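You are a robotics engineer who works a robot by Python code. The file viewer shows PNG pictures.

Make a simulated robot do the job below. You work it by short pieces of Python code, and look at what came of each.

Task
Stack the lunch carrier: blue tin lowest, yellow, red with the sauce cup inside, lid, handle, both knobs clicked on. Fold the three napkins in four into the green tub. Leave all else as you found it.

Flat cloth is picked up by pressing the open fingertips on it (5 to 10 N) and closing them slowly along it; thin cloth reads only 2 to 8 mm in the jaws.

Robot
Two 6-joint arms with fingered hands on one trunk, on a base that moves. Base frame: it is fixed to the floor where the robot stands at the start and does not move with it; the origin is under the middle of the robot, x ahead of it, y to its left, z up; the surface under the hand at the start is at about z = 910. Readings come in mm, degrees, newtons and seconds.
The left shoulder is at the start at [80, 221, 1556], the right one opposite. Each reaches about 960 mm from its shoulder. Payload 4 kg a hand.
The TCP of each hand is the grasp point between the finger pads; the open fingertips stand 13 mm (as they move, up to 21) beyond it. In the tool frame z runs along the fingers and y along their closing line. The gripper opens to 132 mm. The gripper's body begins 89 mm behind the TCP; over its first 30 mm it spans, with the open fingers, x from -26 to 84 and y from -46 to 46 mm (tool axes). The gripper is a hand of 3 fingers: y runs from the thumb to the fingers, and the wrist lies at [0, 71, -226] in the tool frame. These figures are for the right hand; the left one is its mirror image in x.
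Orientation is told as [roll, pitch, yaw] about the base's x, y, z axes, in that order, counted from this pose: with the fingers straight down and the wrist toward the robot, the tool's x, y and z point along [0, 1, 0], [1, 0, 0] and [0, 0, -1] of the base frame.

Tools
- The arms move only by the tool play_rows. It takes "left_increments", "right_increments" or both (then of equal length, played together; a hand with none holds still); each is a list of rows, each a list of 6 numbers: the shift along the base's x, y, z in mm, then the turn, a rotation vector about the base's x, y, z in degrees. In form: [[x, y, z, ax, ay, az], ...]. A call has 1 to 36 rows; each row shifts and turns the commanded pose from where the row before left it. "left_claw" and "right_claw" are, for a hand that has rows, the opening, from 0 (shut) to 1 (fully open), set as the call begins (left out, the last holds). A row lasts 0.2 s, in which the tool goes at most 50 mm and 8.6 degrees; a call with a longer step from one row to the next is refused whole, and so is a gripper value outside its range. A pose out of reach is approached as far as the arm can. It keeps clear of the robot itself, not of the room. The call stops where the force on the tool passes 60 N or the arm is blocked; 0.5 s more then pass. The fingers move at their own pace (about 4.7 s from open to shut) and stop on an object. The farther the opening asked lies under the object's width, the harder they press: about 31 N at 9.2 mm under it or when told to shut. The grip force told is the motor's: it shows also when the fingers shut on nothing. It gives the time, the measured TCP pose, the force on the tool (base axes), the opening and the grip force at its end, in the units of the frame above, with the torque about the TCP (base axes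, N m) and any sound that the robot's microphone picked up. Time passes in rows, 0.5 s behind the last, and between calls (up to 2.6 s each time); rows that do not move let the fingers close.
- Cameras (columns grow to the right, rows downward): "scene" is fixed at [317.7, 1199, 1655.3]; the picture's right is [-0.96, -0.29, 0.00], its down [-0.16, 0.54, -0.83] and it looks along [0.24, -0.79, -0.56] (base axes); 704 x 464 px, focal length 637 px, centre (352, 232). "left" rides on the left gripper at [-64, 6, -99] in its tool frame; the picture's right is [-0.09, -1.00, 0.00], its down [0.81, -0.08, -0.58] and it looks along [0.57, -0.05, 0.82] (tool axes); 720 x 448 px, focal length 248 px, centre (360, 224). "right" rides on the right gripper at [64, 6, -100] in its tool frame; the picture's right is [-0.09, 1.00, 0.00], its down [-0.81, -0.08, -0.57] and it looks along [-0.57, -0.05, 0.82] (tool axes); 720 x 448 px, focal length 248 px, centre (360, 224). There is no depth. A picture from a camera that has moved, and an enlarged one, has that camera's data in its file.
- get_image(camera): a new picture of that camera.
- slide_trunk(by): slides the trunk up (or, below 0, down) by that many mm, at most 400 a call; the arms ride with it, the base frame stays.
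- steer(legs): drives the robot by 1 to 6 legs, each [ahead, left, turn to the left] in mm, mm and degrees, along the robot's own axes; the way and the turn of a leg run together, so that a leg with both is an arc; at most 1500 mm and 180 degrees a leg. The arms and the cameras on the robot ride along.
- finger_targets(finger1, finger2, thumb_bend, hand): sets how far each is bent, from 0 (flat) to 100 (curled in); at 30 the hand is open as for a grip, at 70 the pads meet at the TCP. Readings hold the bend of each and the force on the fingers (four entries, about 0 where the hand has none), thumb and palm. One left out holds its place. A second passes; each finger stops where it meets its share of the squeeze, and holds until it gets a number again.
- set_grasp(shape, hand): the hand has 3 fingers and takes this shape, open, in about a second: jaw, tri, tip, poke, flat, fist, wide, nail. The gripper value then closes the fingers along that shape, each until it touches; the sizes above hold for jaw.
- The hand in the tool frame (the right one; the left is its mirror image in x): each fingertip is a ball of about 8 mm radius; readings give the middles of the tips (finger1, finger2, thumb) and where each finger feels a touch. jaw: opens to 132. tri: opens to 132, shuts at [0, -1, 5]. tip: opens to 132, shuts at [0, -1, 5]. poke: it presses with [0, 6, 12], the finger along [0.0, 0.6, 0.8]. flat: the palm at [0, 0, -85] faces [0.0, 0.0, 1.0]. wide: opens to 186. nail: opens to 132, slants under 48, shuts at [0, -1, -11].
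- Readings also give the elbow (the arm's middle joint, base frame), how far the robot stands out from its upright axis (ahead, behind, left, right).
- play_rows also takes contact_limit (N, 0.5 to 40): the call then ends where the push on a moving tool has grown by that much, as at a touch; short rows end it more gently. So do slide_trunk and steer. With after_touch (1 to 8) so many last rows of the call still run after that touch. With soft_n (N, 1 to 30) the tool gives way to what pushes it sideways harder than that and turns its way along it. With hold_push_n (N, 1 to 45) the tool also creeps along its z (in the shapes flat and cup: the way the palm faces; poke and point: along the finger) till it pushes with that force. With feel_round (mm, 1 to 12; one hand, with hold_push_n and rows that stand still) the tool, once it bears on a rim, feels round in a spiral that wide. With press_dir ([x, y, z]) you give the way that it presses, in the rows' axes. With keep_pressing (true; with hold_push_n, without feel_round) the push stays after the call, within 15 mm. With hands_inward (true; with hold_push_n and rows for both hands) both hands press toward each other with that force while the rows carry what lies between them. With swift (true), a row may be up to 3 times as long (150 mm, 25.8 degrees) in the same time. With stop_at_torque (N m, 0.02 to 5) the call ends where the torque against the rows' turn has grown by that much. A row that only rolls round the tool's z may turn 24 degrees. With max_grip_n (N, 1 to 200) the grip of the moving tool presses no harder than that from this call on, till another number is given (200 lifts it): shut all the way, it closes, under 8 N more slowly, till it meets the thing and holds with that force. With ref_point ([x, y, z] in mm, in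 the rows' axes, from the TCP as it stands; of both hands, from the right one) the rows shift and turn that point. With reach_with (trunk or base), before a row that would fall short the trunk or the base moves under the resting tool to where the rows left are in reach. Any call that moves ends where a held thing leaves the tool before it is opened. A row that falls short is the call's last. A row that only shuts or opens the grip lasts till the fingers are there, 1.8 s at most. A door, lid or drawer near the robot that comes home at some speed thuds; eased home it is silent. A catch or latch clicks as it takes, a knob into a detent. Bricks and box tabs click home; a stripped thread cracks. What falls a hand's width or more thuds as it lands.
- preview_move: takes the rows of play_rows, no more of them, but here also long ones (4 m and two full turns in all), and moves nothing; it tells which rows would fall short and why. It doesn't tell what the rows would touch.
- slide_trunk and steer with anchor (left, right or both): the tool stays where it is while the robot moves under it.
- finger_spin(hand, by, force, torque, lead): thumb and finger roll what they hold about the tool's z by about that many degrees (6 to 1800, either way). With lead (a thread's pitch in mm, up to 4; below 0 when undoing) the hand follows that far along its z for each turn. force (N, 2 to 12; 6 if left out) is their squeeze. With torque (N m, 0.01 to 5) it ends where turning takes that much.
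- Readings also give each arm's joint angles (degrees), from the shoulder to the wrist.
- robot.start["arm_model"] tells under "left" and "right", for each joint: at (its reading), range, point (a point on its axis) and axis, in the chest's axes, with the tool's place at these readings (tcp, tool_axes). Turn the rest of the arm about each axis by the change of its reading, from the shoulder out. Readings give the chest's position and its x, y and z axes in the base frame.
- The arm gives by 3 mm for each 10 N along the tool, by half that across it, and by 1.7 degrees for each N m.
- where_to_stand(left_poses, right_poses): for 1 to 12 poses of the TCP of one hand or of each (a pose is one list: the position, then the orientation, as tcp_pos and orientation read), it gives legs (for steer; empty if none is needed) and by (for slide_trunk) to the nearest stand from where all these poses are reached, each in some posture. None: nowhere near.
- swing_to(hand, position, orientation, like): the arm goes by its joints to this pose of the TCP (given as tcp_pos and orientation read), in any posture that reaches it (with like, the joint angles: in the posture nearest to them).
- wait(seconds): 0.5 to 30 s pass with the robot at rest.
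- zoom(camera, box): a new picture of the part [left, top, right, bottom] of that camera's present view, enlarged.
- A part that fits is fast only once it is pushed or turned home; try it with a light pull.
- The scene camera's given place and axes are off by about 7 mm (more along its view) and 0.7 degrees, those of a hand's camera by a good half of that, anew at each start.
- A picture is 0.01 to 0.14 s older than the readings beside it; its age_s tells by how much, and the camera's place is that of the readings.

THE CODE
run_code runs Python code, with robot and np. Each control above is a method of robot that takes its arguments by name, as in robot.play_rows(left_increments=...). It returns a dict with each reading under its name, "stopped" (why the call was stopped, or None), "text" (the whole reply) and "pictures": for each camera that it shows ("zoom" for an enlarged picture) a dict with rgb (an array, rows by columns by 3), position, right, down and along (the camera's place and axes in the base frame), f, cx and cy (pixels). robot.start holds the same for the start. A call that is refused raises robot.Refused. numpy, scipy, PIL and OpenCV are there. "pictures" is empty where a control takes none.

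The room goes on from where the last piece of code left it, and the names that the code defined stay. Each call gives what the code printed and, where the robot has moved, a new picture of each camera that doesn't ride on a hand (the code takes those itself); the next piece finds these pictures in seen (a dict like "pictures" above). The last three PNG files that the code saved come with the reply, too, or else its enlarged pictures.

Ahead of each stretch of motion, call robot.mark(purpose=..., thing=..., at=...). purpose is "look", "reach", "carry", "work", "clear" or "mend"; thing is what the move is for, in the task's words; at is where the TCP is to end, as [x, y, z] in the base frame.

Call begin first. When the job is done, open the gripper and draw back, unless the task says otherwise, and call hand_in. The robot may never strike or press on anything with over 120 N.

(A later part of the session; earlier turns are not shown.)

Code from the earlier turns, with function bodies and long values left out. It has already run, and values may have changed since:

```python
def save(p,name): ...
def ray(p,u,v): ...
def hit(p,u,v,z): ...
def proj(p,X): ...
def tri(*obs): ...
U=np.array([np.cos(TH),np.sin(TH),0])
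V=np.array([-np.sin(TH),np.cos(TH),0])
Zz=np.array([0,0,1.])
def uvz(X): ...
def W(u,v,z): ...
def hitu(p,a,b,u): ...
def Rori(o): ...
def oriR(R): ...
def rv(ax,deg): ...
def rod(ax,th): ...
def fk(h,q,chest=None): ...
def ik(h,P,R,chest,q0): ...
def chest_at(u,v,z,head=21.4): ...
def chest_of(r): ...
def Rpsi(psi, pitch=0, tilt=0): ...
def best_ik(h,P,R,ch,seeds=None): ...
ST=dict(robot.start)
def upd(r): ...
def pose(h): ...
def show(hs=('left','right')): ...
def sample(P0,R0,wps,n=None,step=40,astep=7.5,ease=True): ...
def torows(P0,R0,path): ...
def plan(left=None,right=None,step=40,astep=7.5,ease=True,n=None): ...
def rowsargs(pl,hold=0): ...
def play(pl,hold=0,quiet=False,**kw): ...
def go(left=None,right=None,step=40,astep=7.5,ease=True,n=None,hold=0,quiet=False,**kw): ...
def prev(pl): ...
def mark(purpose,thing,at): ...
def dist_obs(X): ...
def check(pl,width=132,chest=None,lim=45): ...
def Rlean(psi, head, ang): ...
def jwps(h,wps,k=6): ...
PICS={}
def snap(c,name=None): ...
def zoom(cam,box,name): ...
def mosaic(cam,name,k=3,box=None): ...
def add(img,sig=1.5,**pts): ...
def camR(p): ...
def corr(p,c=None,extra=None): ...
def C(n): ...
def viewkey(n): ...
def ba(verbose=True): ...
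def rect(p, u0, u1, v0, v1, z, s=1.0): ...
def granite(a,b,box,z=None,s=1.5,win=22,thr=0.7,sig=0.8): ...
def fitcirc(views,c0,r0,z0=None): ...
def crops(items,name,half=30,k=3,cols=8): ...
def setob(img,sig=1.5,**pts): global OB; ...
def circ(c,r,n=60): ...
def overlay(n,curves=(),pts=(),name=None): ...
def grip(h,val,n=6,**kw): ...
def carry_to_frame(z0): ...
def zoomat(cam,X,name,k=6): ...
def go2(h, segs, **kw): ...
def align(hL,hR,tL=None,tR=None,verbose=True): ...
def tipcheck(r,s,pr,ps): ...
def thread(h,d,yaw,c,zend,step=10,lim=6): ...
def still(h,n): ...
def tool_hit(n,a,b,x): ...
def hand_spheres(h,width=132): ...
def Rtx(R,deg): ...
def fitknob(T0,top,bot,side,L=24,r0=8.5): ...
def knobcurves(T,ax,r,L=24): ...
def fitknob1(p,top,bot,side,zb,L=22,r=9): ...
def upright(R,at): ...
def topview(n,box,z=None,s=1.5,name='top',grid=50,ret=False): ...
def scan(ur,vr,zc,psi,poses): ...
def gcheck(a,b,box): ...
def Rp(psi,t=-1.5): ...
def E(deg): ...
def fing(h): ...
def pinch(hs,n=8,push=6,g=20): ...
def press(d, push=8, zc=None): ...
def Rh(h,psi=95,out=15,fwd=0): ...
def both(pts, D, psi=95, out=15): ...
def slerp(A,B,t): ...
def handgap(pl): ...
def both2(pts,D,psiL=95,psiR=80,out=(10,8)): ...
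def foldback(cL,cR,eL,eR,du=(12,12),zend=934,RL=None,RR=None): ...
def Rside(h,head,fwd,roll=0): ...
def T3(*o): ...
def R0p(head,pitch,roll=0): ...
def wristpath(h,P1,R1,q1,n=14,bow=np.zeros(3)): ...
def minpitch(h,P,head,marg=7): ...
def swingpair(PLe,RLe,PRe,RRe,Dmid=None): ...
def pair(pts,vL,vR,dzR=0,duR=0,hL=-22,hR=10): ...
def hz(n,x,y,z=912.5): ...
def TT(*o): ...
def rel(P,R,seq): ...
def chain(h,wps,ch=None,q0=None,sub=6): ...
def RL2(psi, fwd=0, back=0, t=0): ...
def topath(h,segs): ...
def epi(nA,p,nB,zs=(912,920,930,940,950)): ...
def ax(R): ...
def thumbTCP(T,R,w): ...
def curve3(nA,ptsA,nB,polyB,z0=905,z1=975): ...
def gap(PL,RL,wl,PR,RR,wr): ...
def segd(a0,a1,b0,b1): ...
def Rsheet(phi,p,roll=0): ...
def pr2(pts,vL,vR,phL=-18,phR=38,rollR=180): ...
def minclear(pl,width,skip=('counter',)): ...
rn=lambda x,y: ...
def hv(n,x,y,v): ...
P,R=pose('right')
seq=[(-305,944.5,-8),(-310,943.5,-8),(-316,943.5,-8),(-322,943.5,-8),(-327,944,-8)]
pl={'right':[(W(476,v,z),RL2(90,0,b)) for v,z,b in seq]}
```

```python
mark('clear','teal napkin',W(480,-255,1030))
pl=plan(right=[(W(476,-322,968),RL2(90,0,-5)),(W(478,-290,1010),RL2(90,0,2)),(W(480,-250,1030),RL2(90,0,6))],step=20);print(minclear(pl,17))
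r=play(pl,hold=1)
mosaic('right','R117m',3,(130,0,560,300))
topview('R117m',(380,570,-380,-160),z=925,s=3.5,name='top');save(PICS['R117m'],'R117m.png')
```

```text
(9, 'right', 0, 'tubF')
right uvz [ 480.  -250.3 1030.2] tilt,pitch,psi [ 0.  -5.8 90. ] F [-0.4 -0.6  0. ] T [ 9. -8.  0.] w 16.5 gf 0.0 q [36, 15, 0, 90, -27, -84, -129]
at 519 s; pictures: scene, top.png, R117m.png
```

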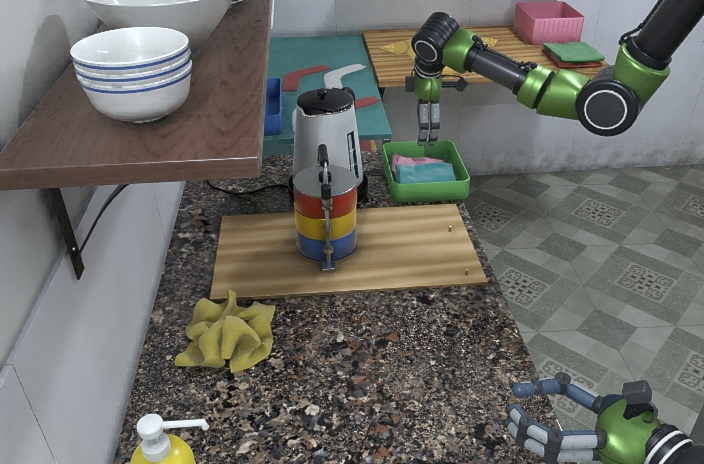

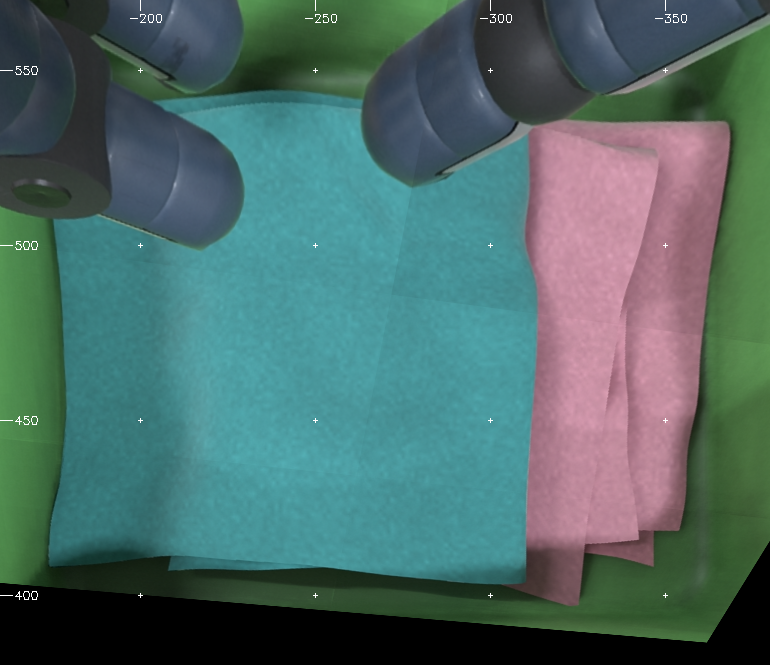

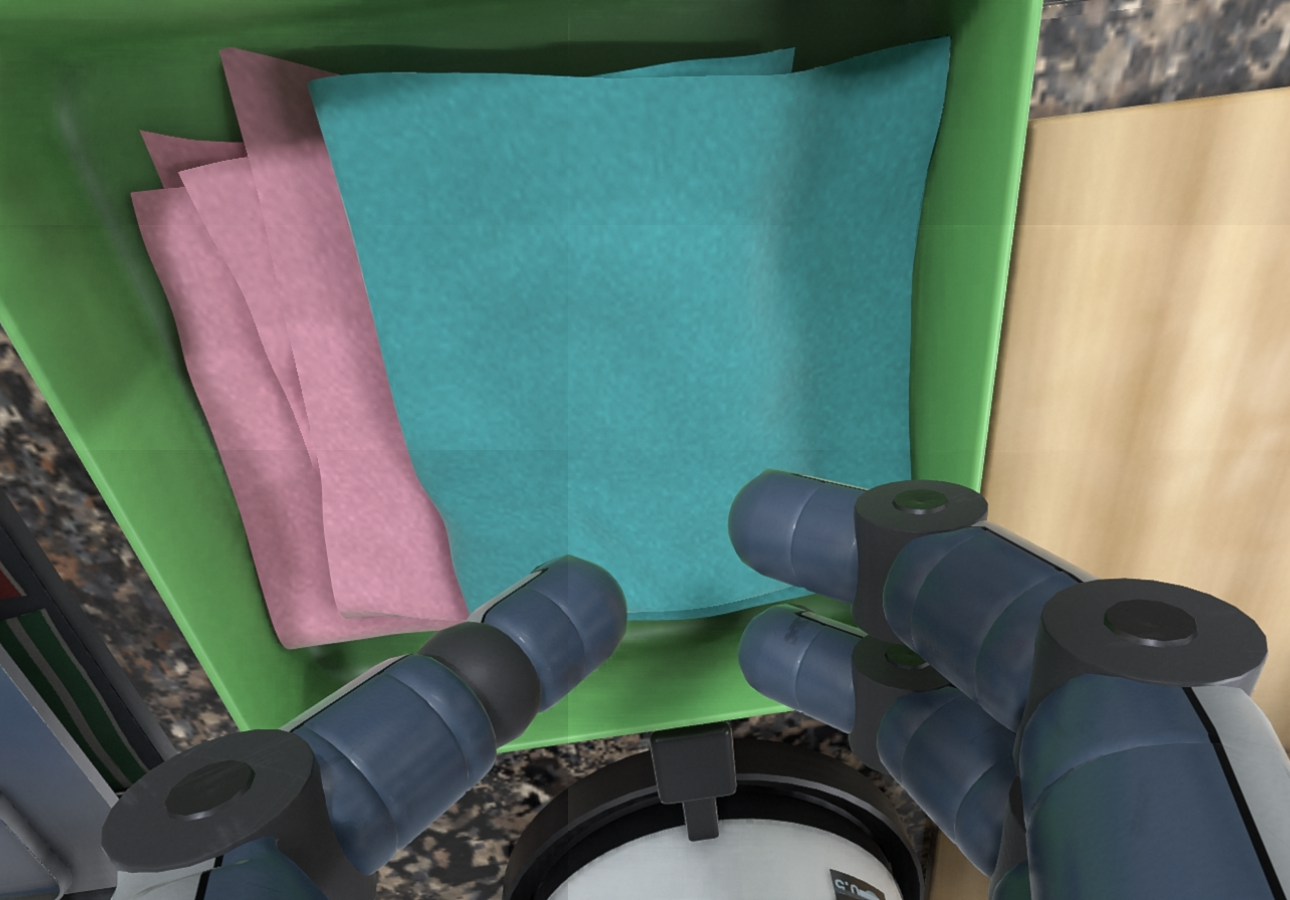

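```python
print('mound');TT(('Sy',360,168),('Rn',*rn(700,430)));TT(('Sy',345,362),('Lym',255,107));TT(('Sy',505,295),('Rn',*rn(352,348)))
RRy=R0p(16,66);w=22
Tin=W(826,210.5,937);Tout=Tin-E(16)*45
A=thumbTCP(Tout,RRy,w);B=thumbTCP(Tin,RRy,w);print(np.round(uvz(A)),np.round(uvz(B)))
ch=chest_of(ST)
for dz in (0,-20,-40,-60):
    q,e,m=ik('right',B,RRy,(ch[0]+Zz*dz,ch[1]),[-5,30,0,40,0,-60,20]);print(dz,round(e,1),q.round(),m.min().round())
print(E(16),U)
```

```text
mound
[872.  233.7 969.8] [5. 5.]
[878.8 280.8 932. ] [0.8 0.8]
[828.1 244.1 923.9] [0.4 0.4]
[787. 199. 956.] [830. 212. 956.]
0 3.8 [ -9.  48.   0.   8.   6. -30. -12.] 6.0
-20 0.0 [ -9.  39.   0.  30.   5. -43. -10.] 28.0
-40 0.0 [ -9.  35.   0.  40.   4. -49. -10.] 38.0
-60 0.0 [ -9.  33.   0.  47.   4. -54.  -9.] 45.0
[0.8 0.6 0. ] [0.9 0.4 0. ]
at 519 s; pictures: none, as the robot has not moved
```

```python
PA=thumbTCP(Tin-E(16)*75,RRy,w)+Zz*35
wp=[(W(500,-120,1050),RL2(72,16,2)),(W(545,40,1045),RL2(48,34,0)),(W(620,160,1025),R0p(26,52)),(PA,RRy)]
pl=plan(right=wp,step=42,astep=7.5);check(pl,22,lim=80);prev(pl)
ch2=(ch[0]-Zz*35,ch[1])
p2={'right':sample(PA-Zz*35,RRy,[(B,RRy)],None,12,7.5,True)}
q=ST['right_joint angles'];ST['right_joint angles']=[-9,25,0,60,4,-60,-10];check(p2,22,chest=ch2,lim=80);ST['right_joint angles']=q
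```

```text
right 17 rows; joint margin 11 err 0.0 q [-8, 19, 0, 65, 4, -59, -10] {'rodL': (72, 16, 15), 'handle': (66, 16, 15), 'counter': (44, 16, 12), 'lugL': (66, 16, 15), 'tubN': (69, 1, 5), 'board': (61, 16, 12)}
every row is in reach
right fingertips at the last pose, as now bent (base frame): [[638.0, 471.0, 1004.0], [652.0, 452.0, 1004.0], [633.0, 452.0, 974.0]]
right 8 rows; joint margin 36 err 0.0 q [-9, 36, 0, 38, 4, -48, -10] {'rodL': (69, 2, 15), 'handle': (60, 7, 19), 'counter': (9, 7, 12), 'lugL': (62, 2, 15), 'board': (44, 0, 12)}
at 519 s; pictures: scene
```

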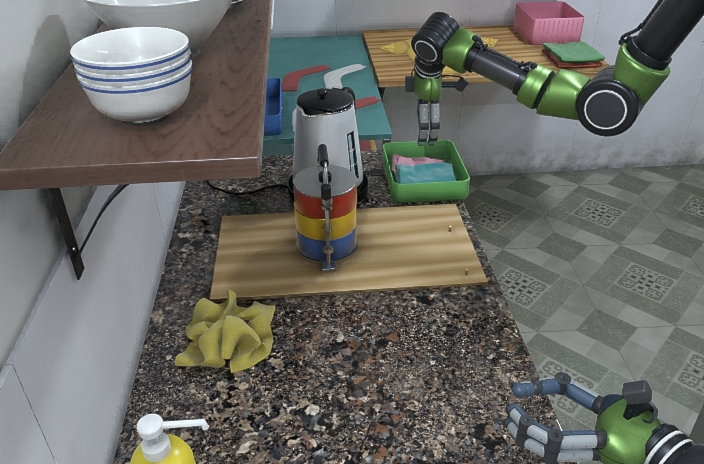

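```python
mark('reach','yellow napkin',B)
r=play(pl,right_claw=0.165)
r=upd(robot.slide_trunk(by=-35));show()
snap('right','R118');zoomat('right',W(820,208,937),'R118z',3);zoomat('left',W(820,208,937),'L118z',6)
print(ST['chest position'])
```

```text
right uvz [758.7 191.3 991.2] tilt,pitch,psi [  0.4 -66.   15.8] F [-1.9 -3.7 -3.1] T [ 40. -54.  30.] w 21.2 gf 0.2 q [-8, 18, 0, 67, 5, -59, -11]
left uvz [ 500.3  504.9 1010.7] tilt,pitch,psi [-89.6   0.   65. ] F [-7.6  0.8 -1.2] T [-14.  -9.  58.] w 29.2 gf 0.0 q [33, -14, 0, 86, 87, -97, -18]
right uvz [758.8 191.  956.8] tilt,pitch,psi [  0.4 -66.   15.7] F [-1.8 -4.  -2.4] T [ 42. -47.  34.] w 21.2 gf 0.1 q [-8, 18, 0, 67, 5, -59, -11]
[-87.4, 291.9, 1526.0]
at 525 s; pictures: scene, R118.png, R118z.png, L118z.png
```

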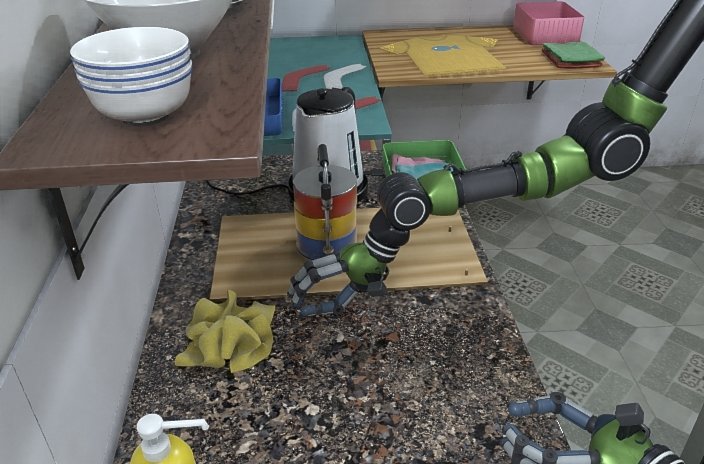

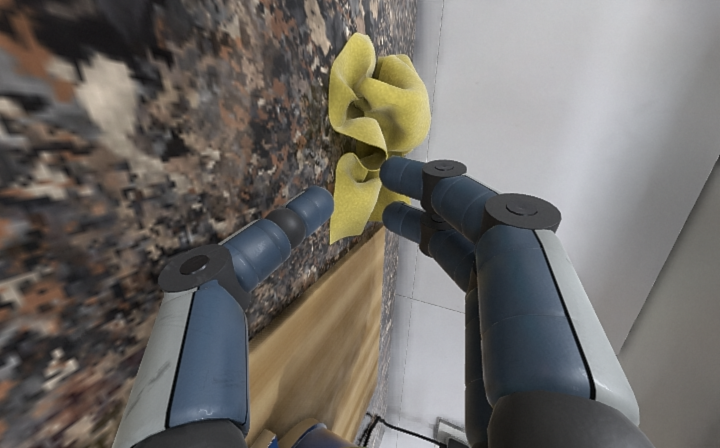

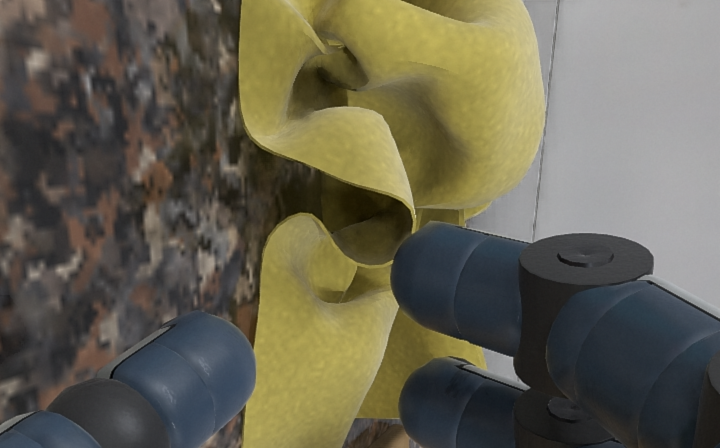

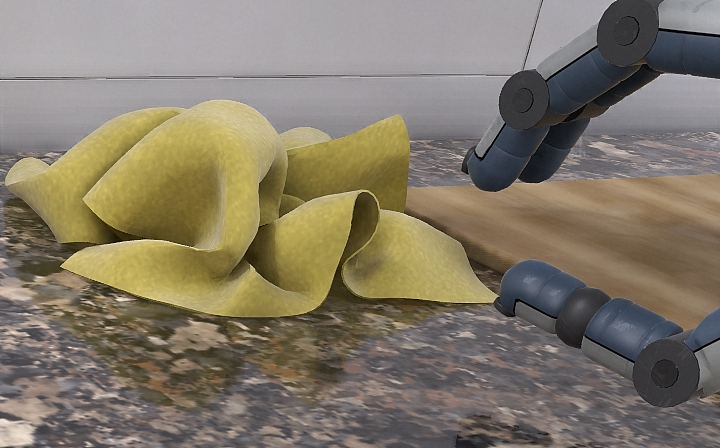

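```python
eL=[(255,317),(300,315),(322,300),(338,262),(350,225),(355,198),(365,191),(377,200),(377,225),(362,248),(344,262),(342,280),(355,294),(400,299),(495,303)]
curve3('R118z',[(250,140),(280,157),(330,176),(380,194),(408,207),(414,225),(400,255),(370,266),(340,250),(322,222),(303,213),(275,228),(260,270)],'L118z',eL,908,965)
print('NL');TT(('L118z',62,265),('Sy',370,430),('Lym',376,200))
```

```text
(250, 140) [813.4 225.  913. ] px 0.2
(280, 157) [813.3 221.6 920.5] px 0.2
(330, 176) [803.8 218.4 937. ] px 0.7
(380, 194) [806.1 215.2 947. ] px 0.8
(408, 207) [817.9 212.1 949. ] px 0.4
(414, 225) [822.6 208.  949. ] px 4.0
(400, 255) [837.  199.3 941. ] px 0.3
(370, 266) [824.8 197.9 938. ] px 0.4
(340, 250) [823.  201.3 931. ] px 0.4
(322, 222) [819.3 207.8 928. ] px 0.3
(303, 213) [822.6 209.3 921.5] px 0.3
(275, 228) [821.7 205.5 914.5] px 0.2
(260, 270) [818.5 195.8 912. ] px 0.4
NL
[872.2 293.1 911.6] [1.  1.2 0.2]
at 525 s; pictures: none, as the robot has not moved
```

```python
B=thumbTCP(W(828,211.5,938),RRy,21)
pl=plan(right=[(B-E(16)*30,RRy),(B,RRy)],step=11);print(minclear(pl,21))
r=play(pl,hold=1)
snap('right','R119');zoomat('left',W(820,208,937),'L119z',6);zoomat('scene',W(850,210,937),'S119z',6)
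```

```text
(44, 'right', 0, 'board')
right uvz [831.6 212.8 956.2] tilt,pitch,psi [ -0.6 -65.8  16.3] F [-1.5 -4.4 -2.9] T [ 46. -50.  42.] w 21.2 gf 0.0 q [-9, 35, 0, 40, 4, -49, -9]
at 528 s; pictures: scene, R119.png, L119z.png, S119z.png
```

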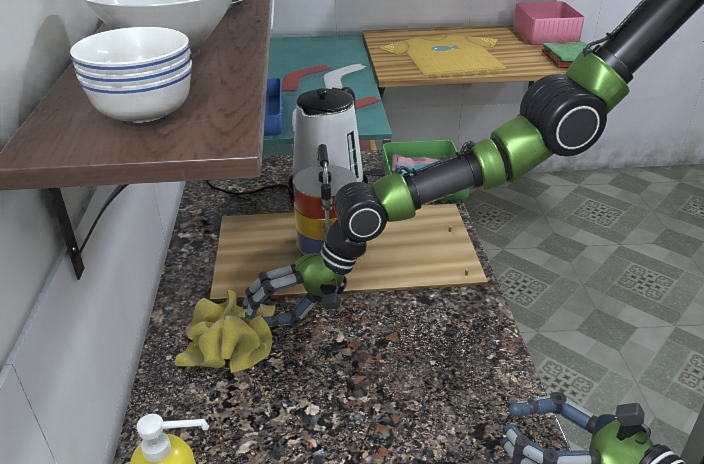

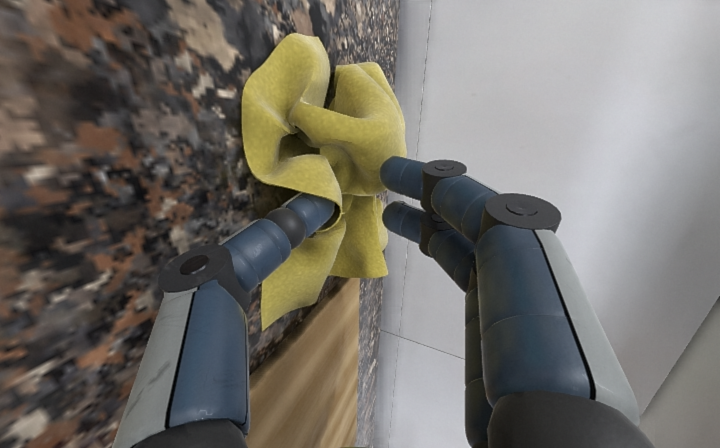

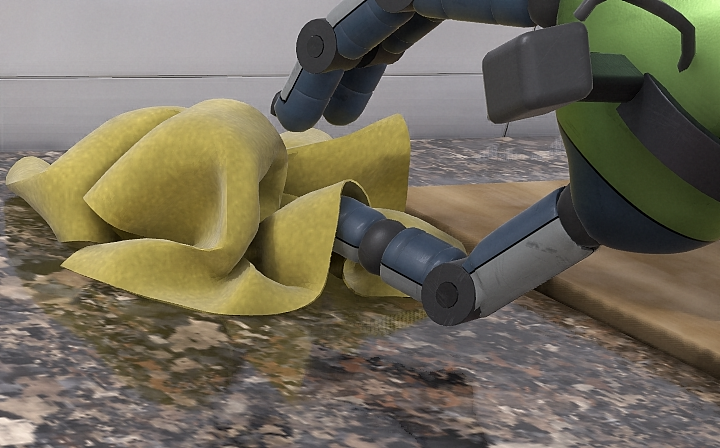

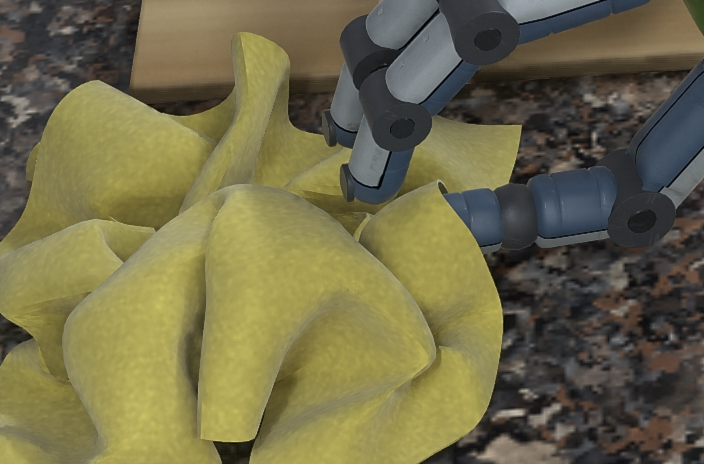

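```python
grip('right',0,n=5,max_grip_n=10);fing('right')
snap('right','R120');zoomat('left',W(820,208,937),'L120z',6)
```

```text
right uvz [831.5 212.7 956.3] tilt,pitch,psi [ -0.6 -65.8  16.3] F [-1.7 -4.3 -2.8] T [ 45. -50.  40.] w 0.0 gf 10.2 q [-9, 35, 0, 40, 4, -49, -9]
right ff [0.0, 0.0, 0.0, 0.0, 0.0, 0.0] tips [[12.3, 3.7, 6.3], [-12.1, 5.2, 5.9], [0.1, -6.7, 5.0]] touch [[15.7, 31.3, 14.5], None, None]
at 529 s; pictures: scene, R120.png, L120z.png
```

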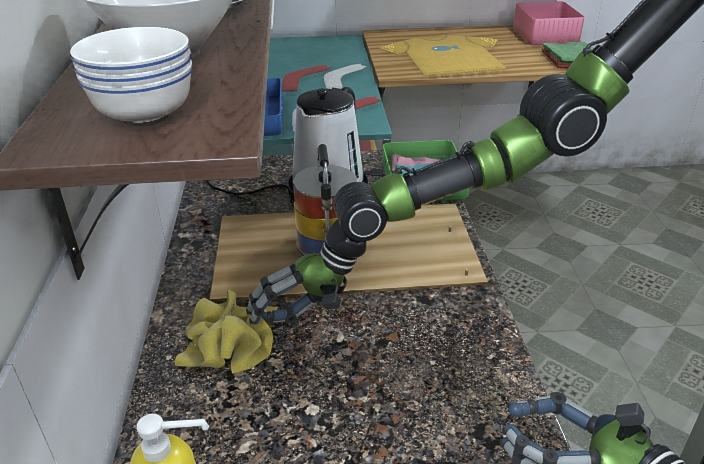

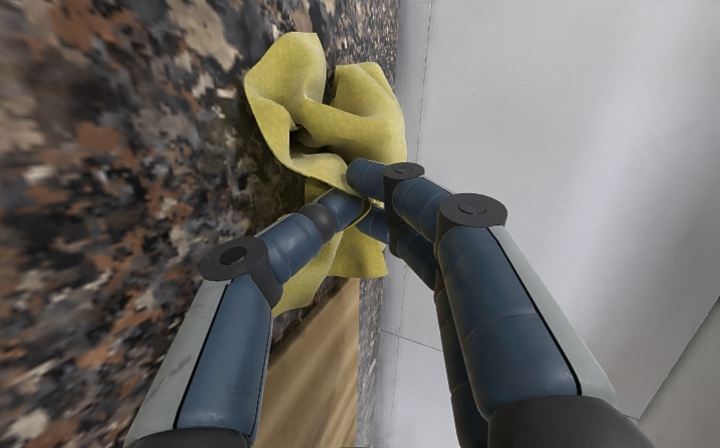

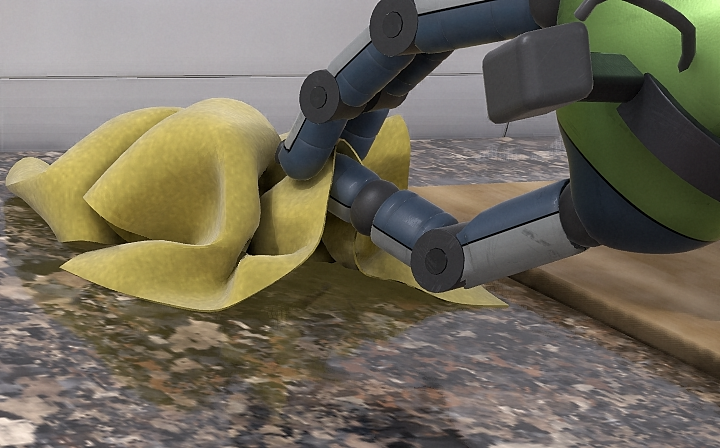

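```python
mark('carry','yellow napkin',W(605,290,1135))
r=upd(robot.slide_trunk(by=35));show(['right'])
pl=plan(right=[(W(770,232,1045),R0p(13,65)),(W(690,262,1105),R0p(8,64)),(W(605,290,1135),R0p(4,64))],step=26)
check(pl,0,lim=70)
mc=minclear(pl,0);print(mc);assert mc[0]>30
r=play(pl,hold=3)
snap('left','L121');snap('right','R121');zoomat('scene',W(650,280,1020),'S121z',2.3)
```

```text
right uvz [831.  212.7 991.6] tilt,pitch,psi [ -0.6 -65.8  16.3] F [-1.5 -5.  -2.9] T [ 53. -48.  46.] w 0.0 gf 10.2 q [-9, 35, 0, 40, 4, -49, -9]
right 12 rows; joint margin 22 err 0.0 q [-31, 4, 0, 111, -10, -93, 24] {'counter': (57, 0, 12)}
(74, 'right', 0, 'handle')
right uvz [ 605.2  290.6 1135.9] tilt,pitch,psi [ -0.4 -64.1   4.6] F [-1.6 -5.4 -3.5] T [ 51. -59.  58.] w 0.0 gf 10.3 q [-31, 3, 0, 112, -11, -93, 24]
at 534 s; pictures: scene, L121.png, R121.png, S121z.png
```

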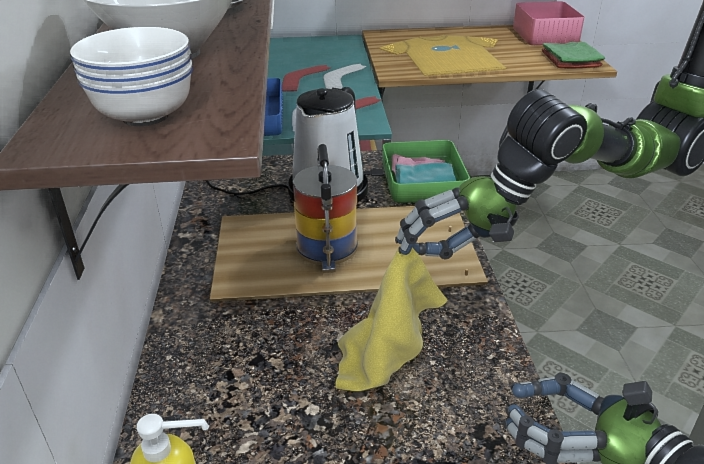

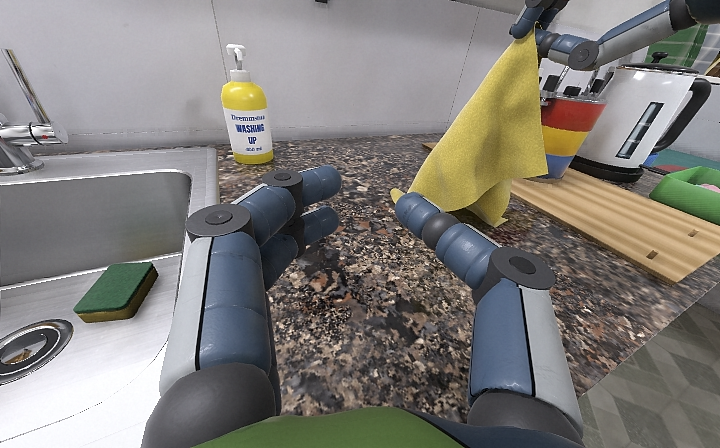

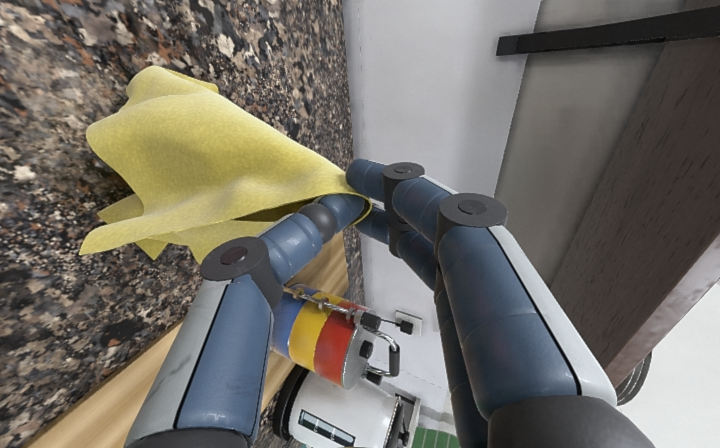

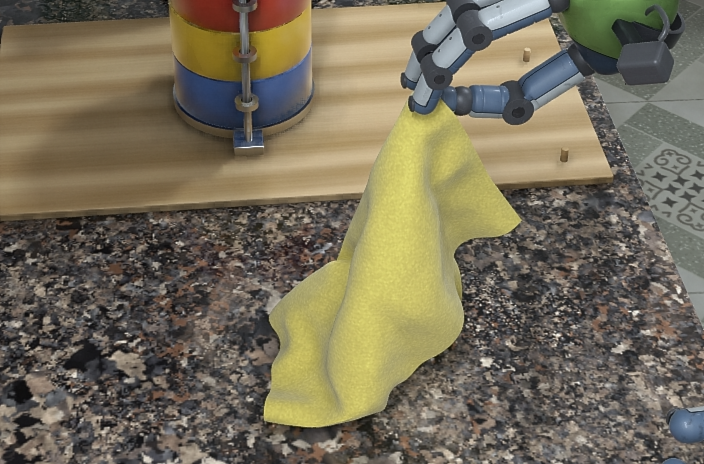

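```python
mosaic('right','R121m',3,(60,130,380,290));save(PICS['R121m'],'R121m.png')
mosaic('left','L121m',4,(440,10,600,240));save(PICS['L121m'],'L121m.png')
zoomat('scene',W(570,290,1050),'S121y',5)
NLc=TT(('S121z',522,222),('L121',547,173),('R121',79,254))
```

```text
[ 539.2  279.2 1020.3] [1.7 0.6 1.2]
at 534 s; pictures: R121m.png, L121m.png, S121y.png
```

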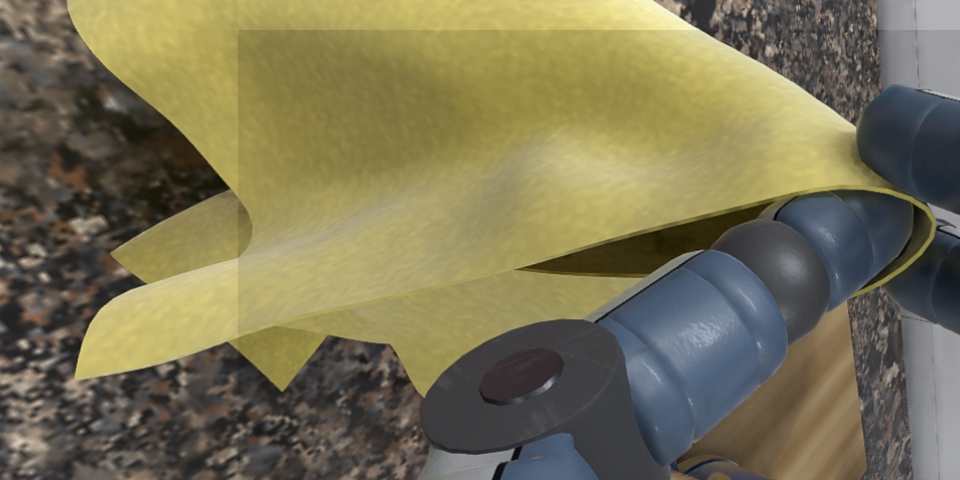

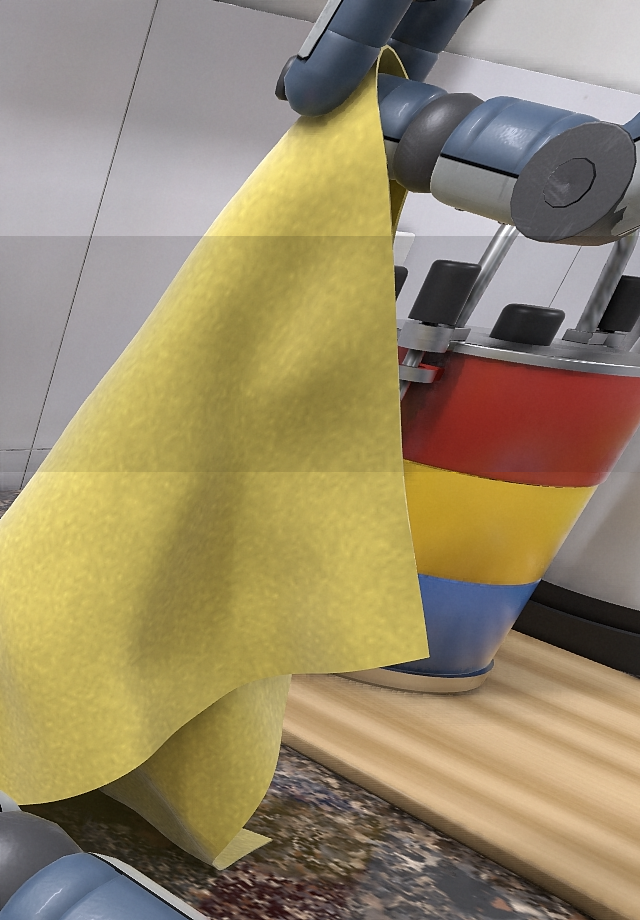

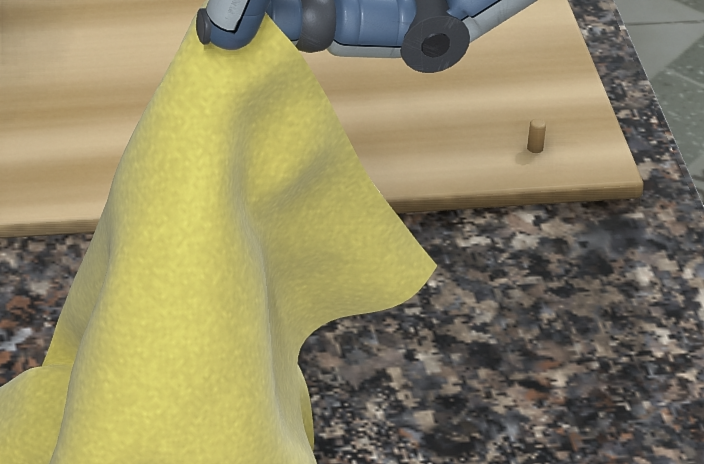

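```python
NLc=TT(('S121y',437,266),('L121m',429,657),('R121m',75,379))
print('up');curve3('S121y',[(415,237),(385,195),(345,125),(305,60)],'L121m',[(429,657),(415,560),(402,450),(395,300),(385,170),(377,60)],1000,1150)
print('side');curve3('R121m',[(80,350),(92,318),(125,293),(190,272),(245,252)],'L121m',[(429,657),(380,667),(320,672),(260,676),(200,705),(150,755),(100,790)],950,1050)
print('side2');curve3('S121y',[(422,285),(400,305),(360,314),(320,327),(299,360)],'L121m',[(429,657),(380,667),(320,672),(260,676),(200,705),(150,755),(100,790)],950,1050)
```

```text
[ 540.3  275.  1019.7] [1.4 1.  1. ]
up
(415, 237) [ 550.1  285.8 1042.5] px 0.7
(385, 195) [ 561.3  290.4 1063. ] px 0.7
(345, 125) [ 575.9  296.6 1094.5] px 0.8
(305, 60) [ 589.9  303.5 1123.5] px 0.4
side
(80, 350) [ 544.4  277.8 1015.5] px 0.1
(92, 318) [ 548.6  280.8 1012.5] px 1.0
(125, 293) [ 554.8  281.3 1009. ] px 0.7
(190, 272) [ 566.   278.  1002.5] px 0.3
(245, 252) [577.6 275.1 996. ] px 0.3
side2
(422, 285) [ 544.3  276.5 1015.5] px 0.5
(400, 305) [ 551.3  279.8 1011. ] px 0.4
(360, 314) [ 562.3  275.5 1004.5] px 0.1
(320, 327) [573.8 273.  998. ] px 0.2
(299, 360) [581.2 280.  991.5] px 1.0
at 534 s; pictures: none, as the robot has not moved
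```

```python
PRn,RRn=pose('right')
RLg=Rside('left',10,83);G=W(560.1,282.1,1024.9)-RLg[:,2]*3
path=sample(*pose('left'),[(W(480,400,1035),Rside('left',-10,87)),(W(482,300,1032),Rside('left',5,84)),(G-RLg[:,2]*52,RLg)],None,30,7.5,True)
path+=sample(*path[-1],[(G,RLg)],None,11,7.5,True)
pl={'left':path};check(pl,29,lim=70);print([gap(P,R,29,PRn,RRn,0)[0] for P,R in path]);prev(pl)
print(min(np.linalg.norm(P+R@np.array(c,float)-NLc)-r for P,R in path[:-5] for c,r in hand_spheres('left',29)))
```

```text
left 16 rows; joint margin 0 err 354.4 q [-51, -8, 0, 69, 164, -31, -122] {}
[156, 143, 133, 122, 107, 94, 85, 73, 59, 51, 48, 42, 37, 32, 29, 27]
left hand would fall short: row 7, 8, 9, 10 (row 7: joint 4 at its end (1 is at the shoulder); short by 7.0 mm and 1.0 degrees; another posture of the arm reaches the last pose; with reach_with the robot looks for a place from which the rows are in reach)
left fingertips at the last pose, as now bent (base frame): [[409.0, 488.0, 1037.0], [407.0, 486.0, 1013.0], [431.0, 448.0, 1025.0]]
22.818931569332047
at 534 s; pictures: scene
```

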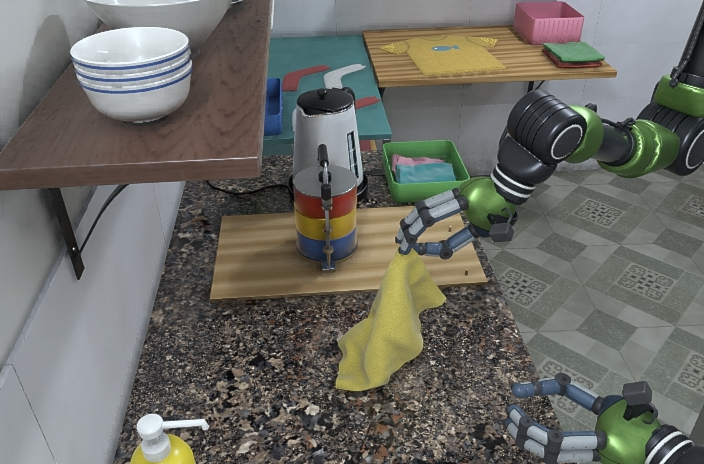

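```python
Lt=RRn.T@(NLc-PRn);at=RRn.T@(U*.423+V*.262+Zz*.867);bt=RRn.T@(U*.815+V*.15-Zz*.558)
ch=chest_of(ST)
for hR,vR in [(-20,330),(-30,330),(-30,370),(-38,330)]:
    PR=W(600,vR,1145);RR=R0p(hR,66);qR,e,mR=ik('right',PR,RR,ch,ST['right_joint angles'])
    G=PR+RR@(Lt+16*at+16*bt);hl=hR+11-4
    RL=Rside('left',hl,83);qL,eL,mL=ik('left',G,RL,ch,ST['left_joint angles']);q2,e2,m2=ik('left',G-RL[:,2]*60,RL,ch,qL)
    pL=fk('left',qL,ch)[2];pR=fk('right',qR,ch)[2]
    print(hR,vR,'mR',round(mR.min()),round(e),'G',np.round(uvz(G)),'hl',hl,'mL',round(mL.min()),round(m2.min()),qL.round(),gap(G,RL,29,PR,RR,0),round(segd(pL[3],pL[5],pR[3],pR[5])))
```

```text
-20 330 mR 16 0 G [ 559.  339. 1032.] hl -13 mL 52 43 [-14. -14.   0.  89. 101. -40. -14.] (23, 16, 15) 248
-30 330 mR 13 0 G [ 561.  346. 1032.] hl -23 mL 54 46 [ -4. -12.   0.  86.  93. -58. -10.] (23, 16, 15) 252
-30 370 mR 14 0 G [ 561.  386. 1032.] hl -23 mL 49 43 [  4. -12.   0.  86.  91. -66. -10.] (23, 16, 15) 251
-38 330 mR 11 0 G [ 564.  352. 1032.] hl -31 mL 44 37 [  2.  -8.   0.  83.  89. -71. -10.] (23, 16, 15) 252
at 534 s; pictures: none, as the robot has not moved
```

```python
PR=W(600,345,1148);RR=R0p(-28,66);G=PR+RR@(Lt+16*at+16*bt);RLg=Rside('left',-21,84)
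mark('reach','yellow napkin',G)
pl=plan(right=[(PR,RR)],left=[(W(492,450,1040),Rside('left',-23,87)),(G-RLg[:,2]*75-Zz*4,RLg)],step=20,astep=5)
check(pl,29,lim=70);print([gap(P,R,29,P2,R2,0)[0] for (P,R),(P2,R2) in zip(pl['left'],pl['right'])])
r=play(pl,hold=3)
snap('left','L122');snap('right','R122');zoomat('scene',G,'S122y',5)
```

```text
left 8 rows; joint margin 20 err 0.0 q [3, -23, 0, 95, 93, -64, -13] {}
right 8 rows; joint margin 14 err 0.0 q [-46, 19, 0, 92, -25, -101, 66] {}
[154, 139, 130, 113, 97, 84, 70, 65]
left uvz [ 490.   387.  1039.5] tilt,pitch,psi [-84.3   0.1  68.8] F [-7.   1.3 -1.3] T [-15. -21.  39.] w 29.2 gf 0.1 q [4, -23, 0, 96, 94, -64, -14]
right uvz [ 599.7  343.9 1146.9] tilt,pitch,psi [ -0.1 -65.9 -28. ] F [-0.  -7.5 -3.2] T [ 41. -37.  75.] w 0.0 gf 9.6 q [-46, 18, 0, 93, -25, -102, 66]
at 538 s; pictures: scene, L122.png, R122.png, S122y.png
```

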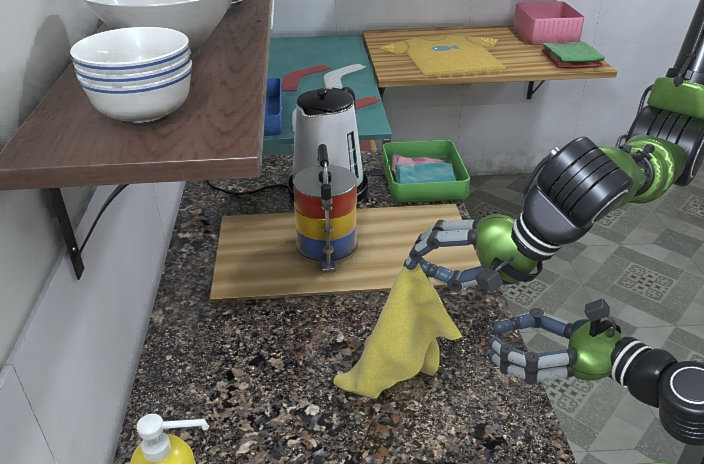

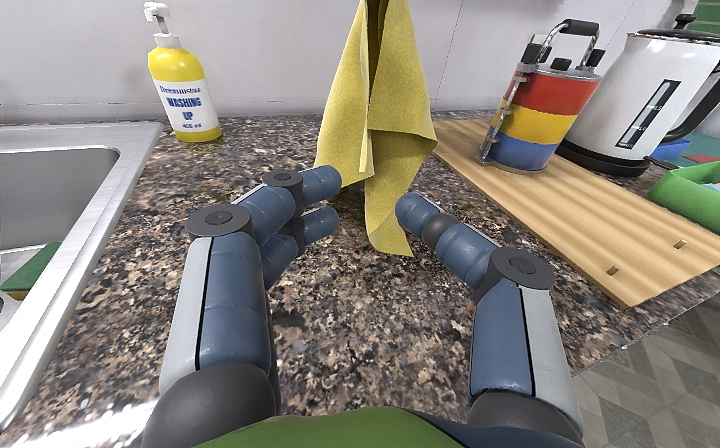

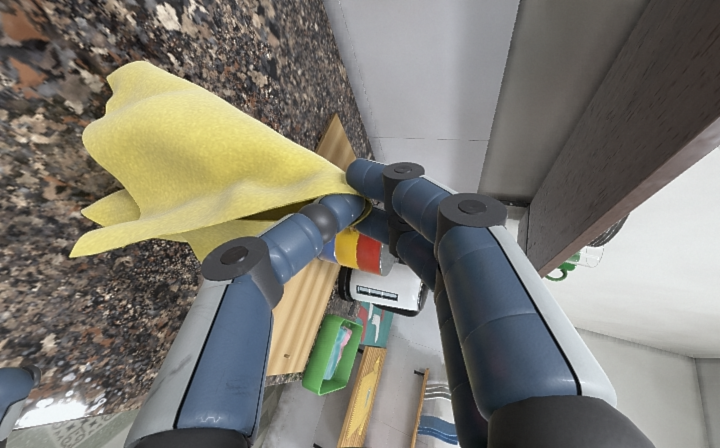

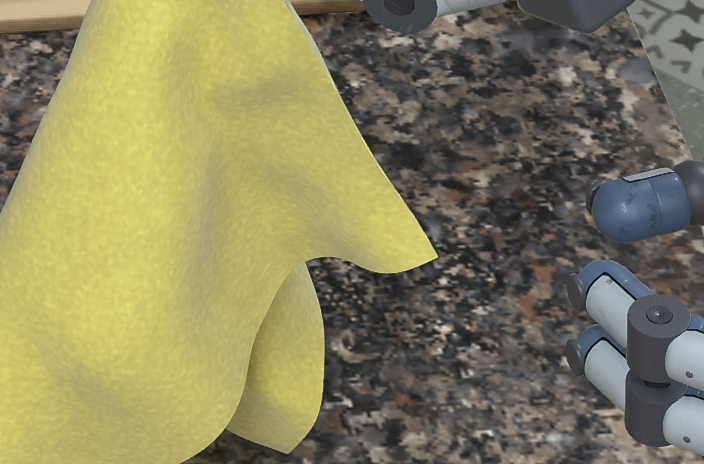

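```python
mosaic('left','L122m',5,(310,0,450,200));save(PICS['L122m'],'L122m.png')
mosaic('right','R122m',3,(50,130,370,290));save(PICS['R122m'],'R122m.png')
NLc=TT(('S122y',438,257),('L122',373,174),('R122',69,256))
```

```text
[ 537.6  365.5 1028. ] [1.1 2.3 3.1]
at 538 s; pictures: L122m.png, R122m.png
```

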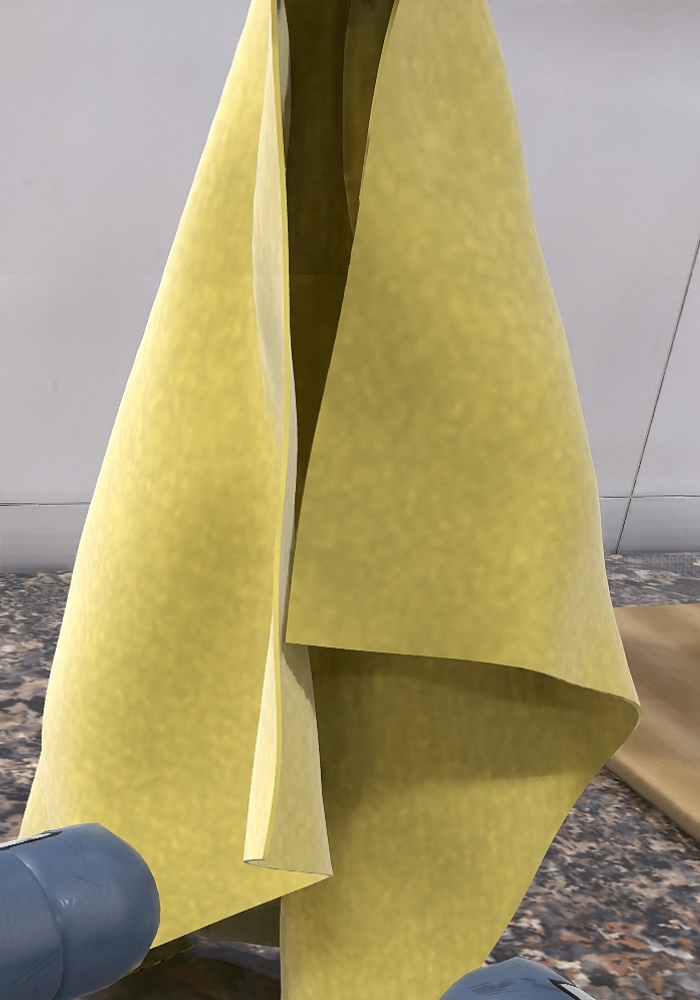

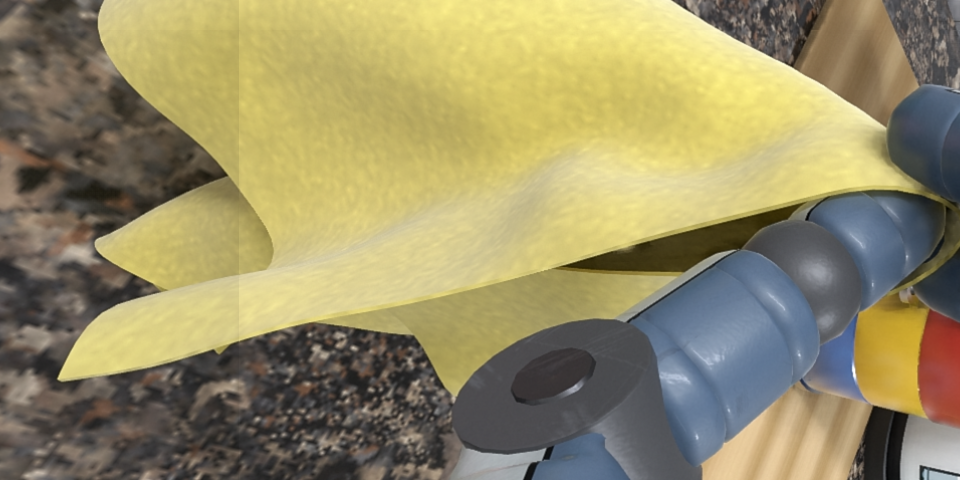

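```python
NLc=TT(('S122y',438,257),('L122m',264,858),('R122m',58,380))
print('up');curve3('R122m',[(160,362),(280,328),(420,298),(560,267)],'S122y',[(438,257),(410,210),(375,160),(335,90),(290,0)],1000,1150)
print('side');curve3('R122m',[(80,335),(105,308),(180,285),(272,268)],'S122y',[(438,257),(410,268),(385,273),(355,263),(330,257),(305,262),(280,295)],950,1050)
print('NR edge');curve3('R122m',[(690,272),(620,272),(565,268)],'L122m',[(400,0),(370,130),(350,280),(320,430),(298,530),(287,642)],1000,1150)
PRn,RRn=pose('right')
for z in (1020,1030,1040,1050):
    X=hit(C('L122m'),287,642,z);print(np.round(uvz(X)),round(np.linalg.norm(X-PRn)))
print(np.linalg.norm(NLc-PRn))
```

```text
[ 538.5  369.7 1031.3] [1.4 1.4 0.6]
up
(160, 362) [ 546.4  368.  1048. ] px 0.6
(280, 328) [ 556.4  366.2 1065. ] px 0.7
(420, 298) [ 566.6  363.2 1084. ] px 0.8
(560, 267) [ 576.2  361.8 1104.5] px 0.9
side
(80, 335) [ 546.  371. 1031.] px 0.4
(105, 308) [ 550.9  369.8 1029. ] px 0.1
(180, 285) [ 558.4  361.9 1025. ] px 0.3
(272, 268) [ 568.6  344.  1009.5] px 0.1
NR edge
(690, 272) [ 585.7  344.7 1111. ] px 2.1
(620, 272) [ 582.3  347.3 1100. ] px 2.6
(565, 268) [ 580.7  348.2 1089.5] px 2.3
[ 639.  326. 1020.] 134
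[ 613.  337. 1030.] 118
[ 588.  349. 1040.] 108
[ 562.  360. 1050.] 105
133.3715439402949
at 538 s; pictures: none, as the robot has not moved
```

```python
RLg=Rside('left',-17,85);G=W(556.2,366.5,1038.2)
pl=plan(left=[(G-RLg[:,2]*32,RLg),(G,RLg)],step=12);check(pl,29);print([gap(P,R,29,PRn,RRn,0)[0] for P,R in pl['left']])
r=play(pl,hold=1)
snap('left','L123');zoomat('scene',G,'S123y',6);snap('right','R123')
```

```text
left 7 rows; joint margin 44 err 0.0 q [-5, -15, 0, 88, 98, -52, -14] {}
[61, 53, 46, 39, 33, 28, 26]
left uvz [ 556.5  366.7 1038.6] tilt,pitch,psi [-84.8   0.1  73. ] F [-7.5  0.7 -1.8] T [-18. -29.  42.] w 29.2 gf 0.1 q [-5, -15, 0, 89, 98, -52, -14]
at 540 s; pictures: scene, L123.png, S123y.png, R123.png
```

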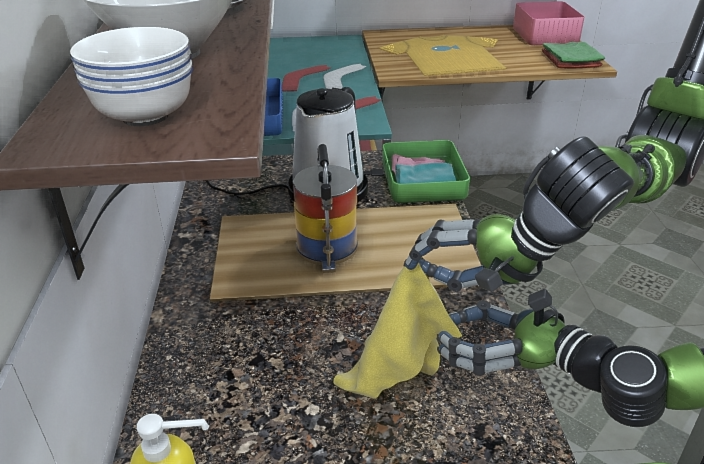

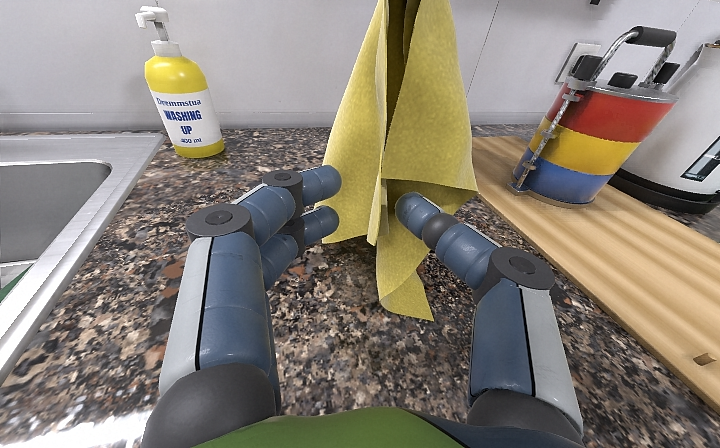

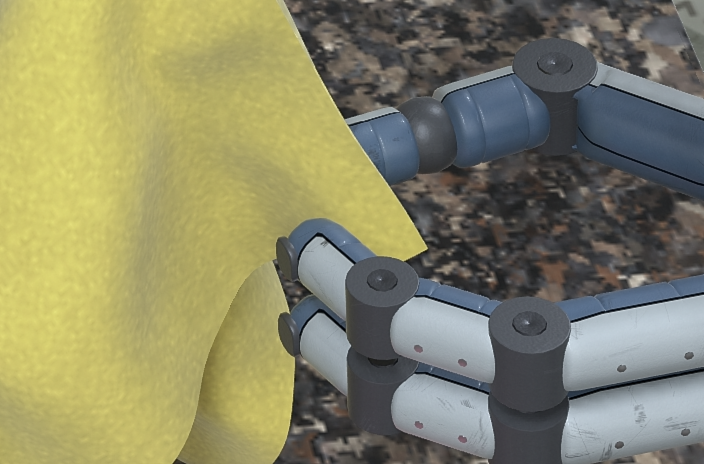

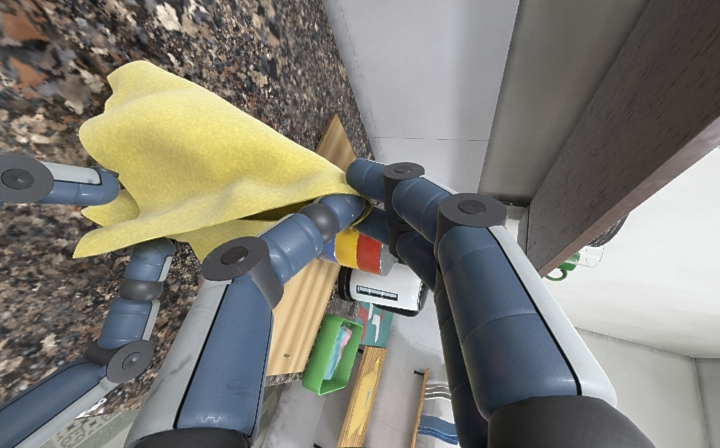

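```python
grip('left',0,n=6,max_grip_n=14);fing('left')
snap('left','L124');zoomat('scene',G,'S124y',6);zoomat('right',pose('right')[0],'R124z',3)
```

```text
left uvz [ 556.7  366.7 1038.5] tilt,pitch,psi [-84.8   0.1  73. ] F [-7.8  0.7 -2.1] T [-21. -34.  43.] w 0.0 gf 14.1 q [-5, -15, 0, 89, 97, -52, -14]
left ff [0.0, 0.0, 0.0, 0.0, 0.0, 0.0] tips [[-11.1, 4.8, 6.5], [11.8, 4.0, 6.1], [-0.7, -4.8, 5.2]] touch [[-8.2, 10.4, 3.9], [7.4, 9.1, 3.9], [-0.4, -3.9, 4.2]]
at 544 s; pictures: scene, L124.png, S124y.png, R124z.png
```

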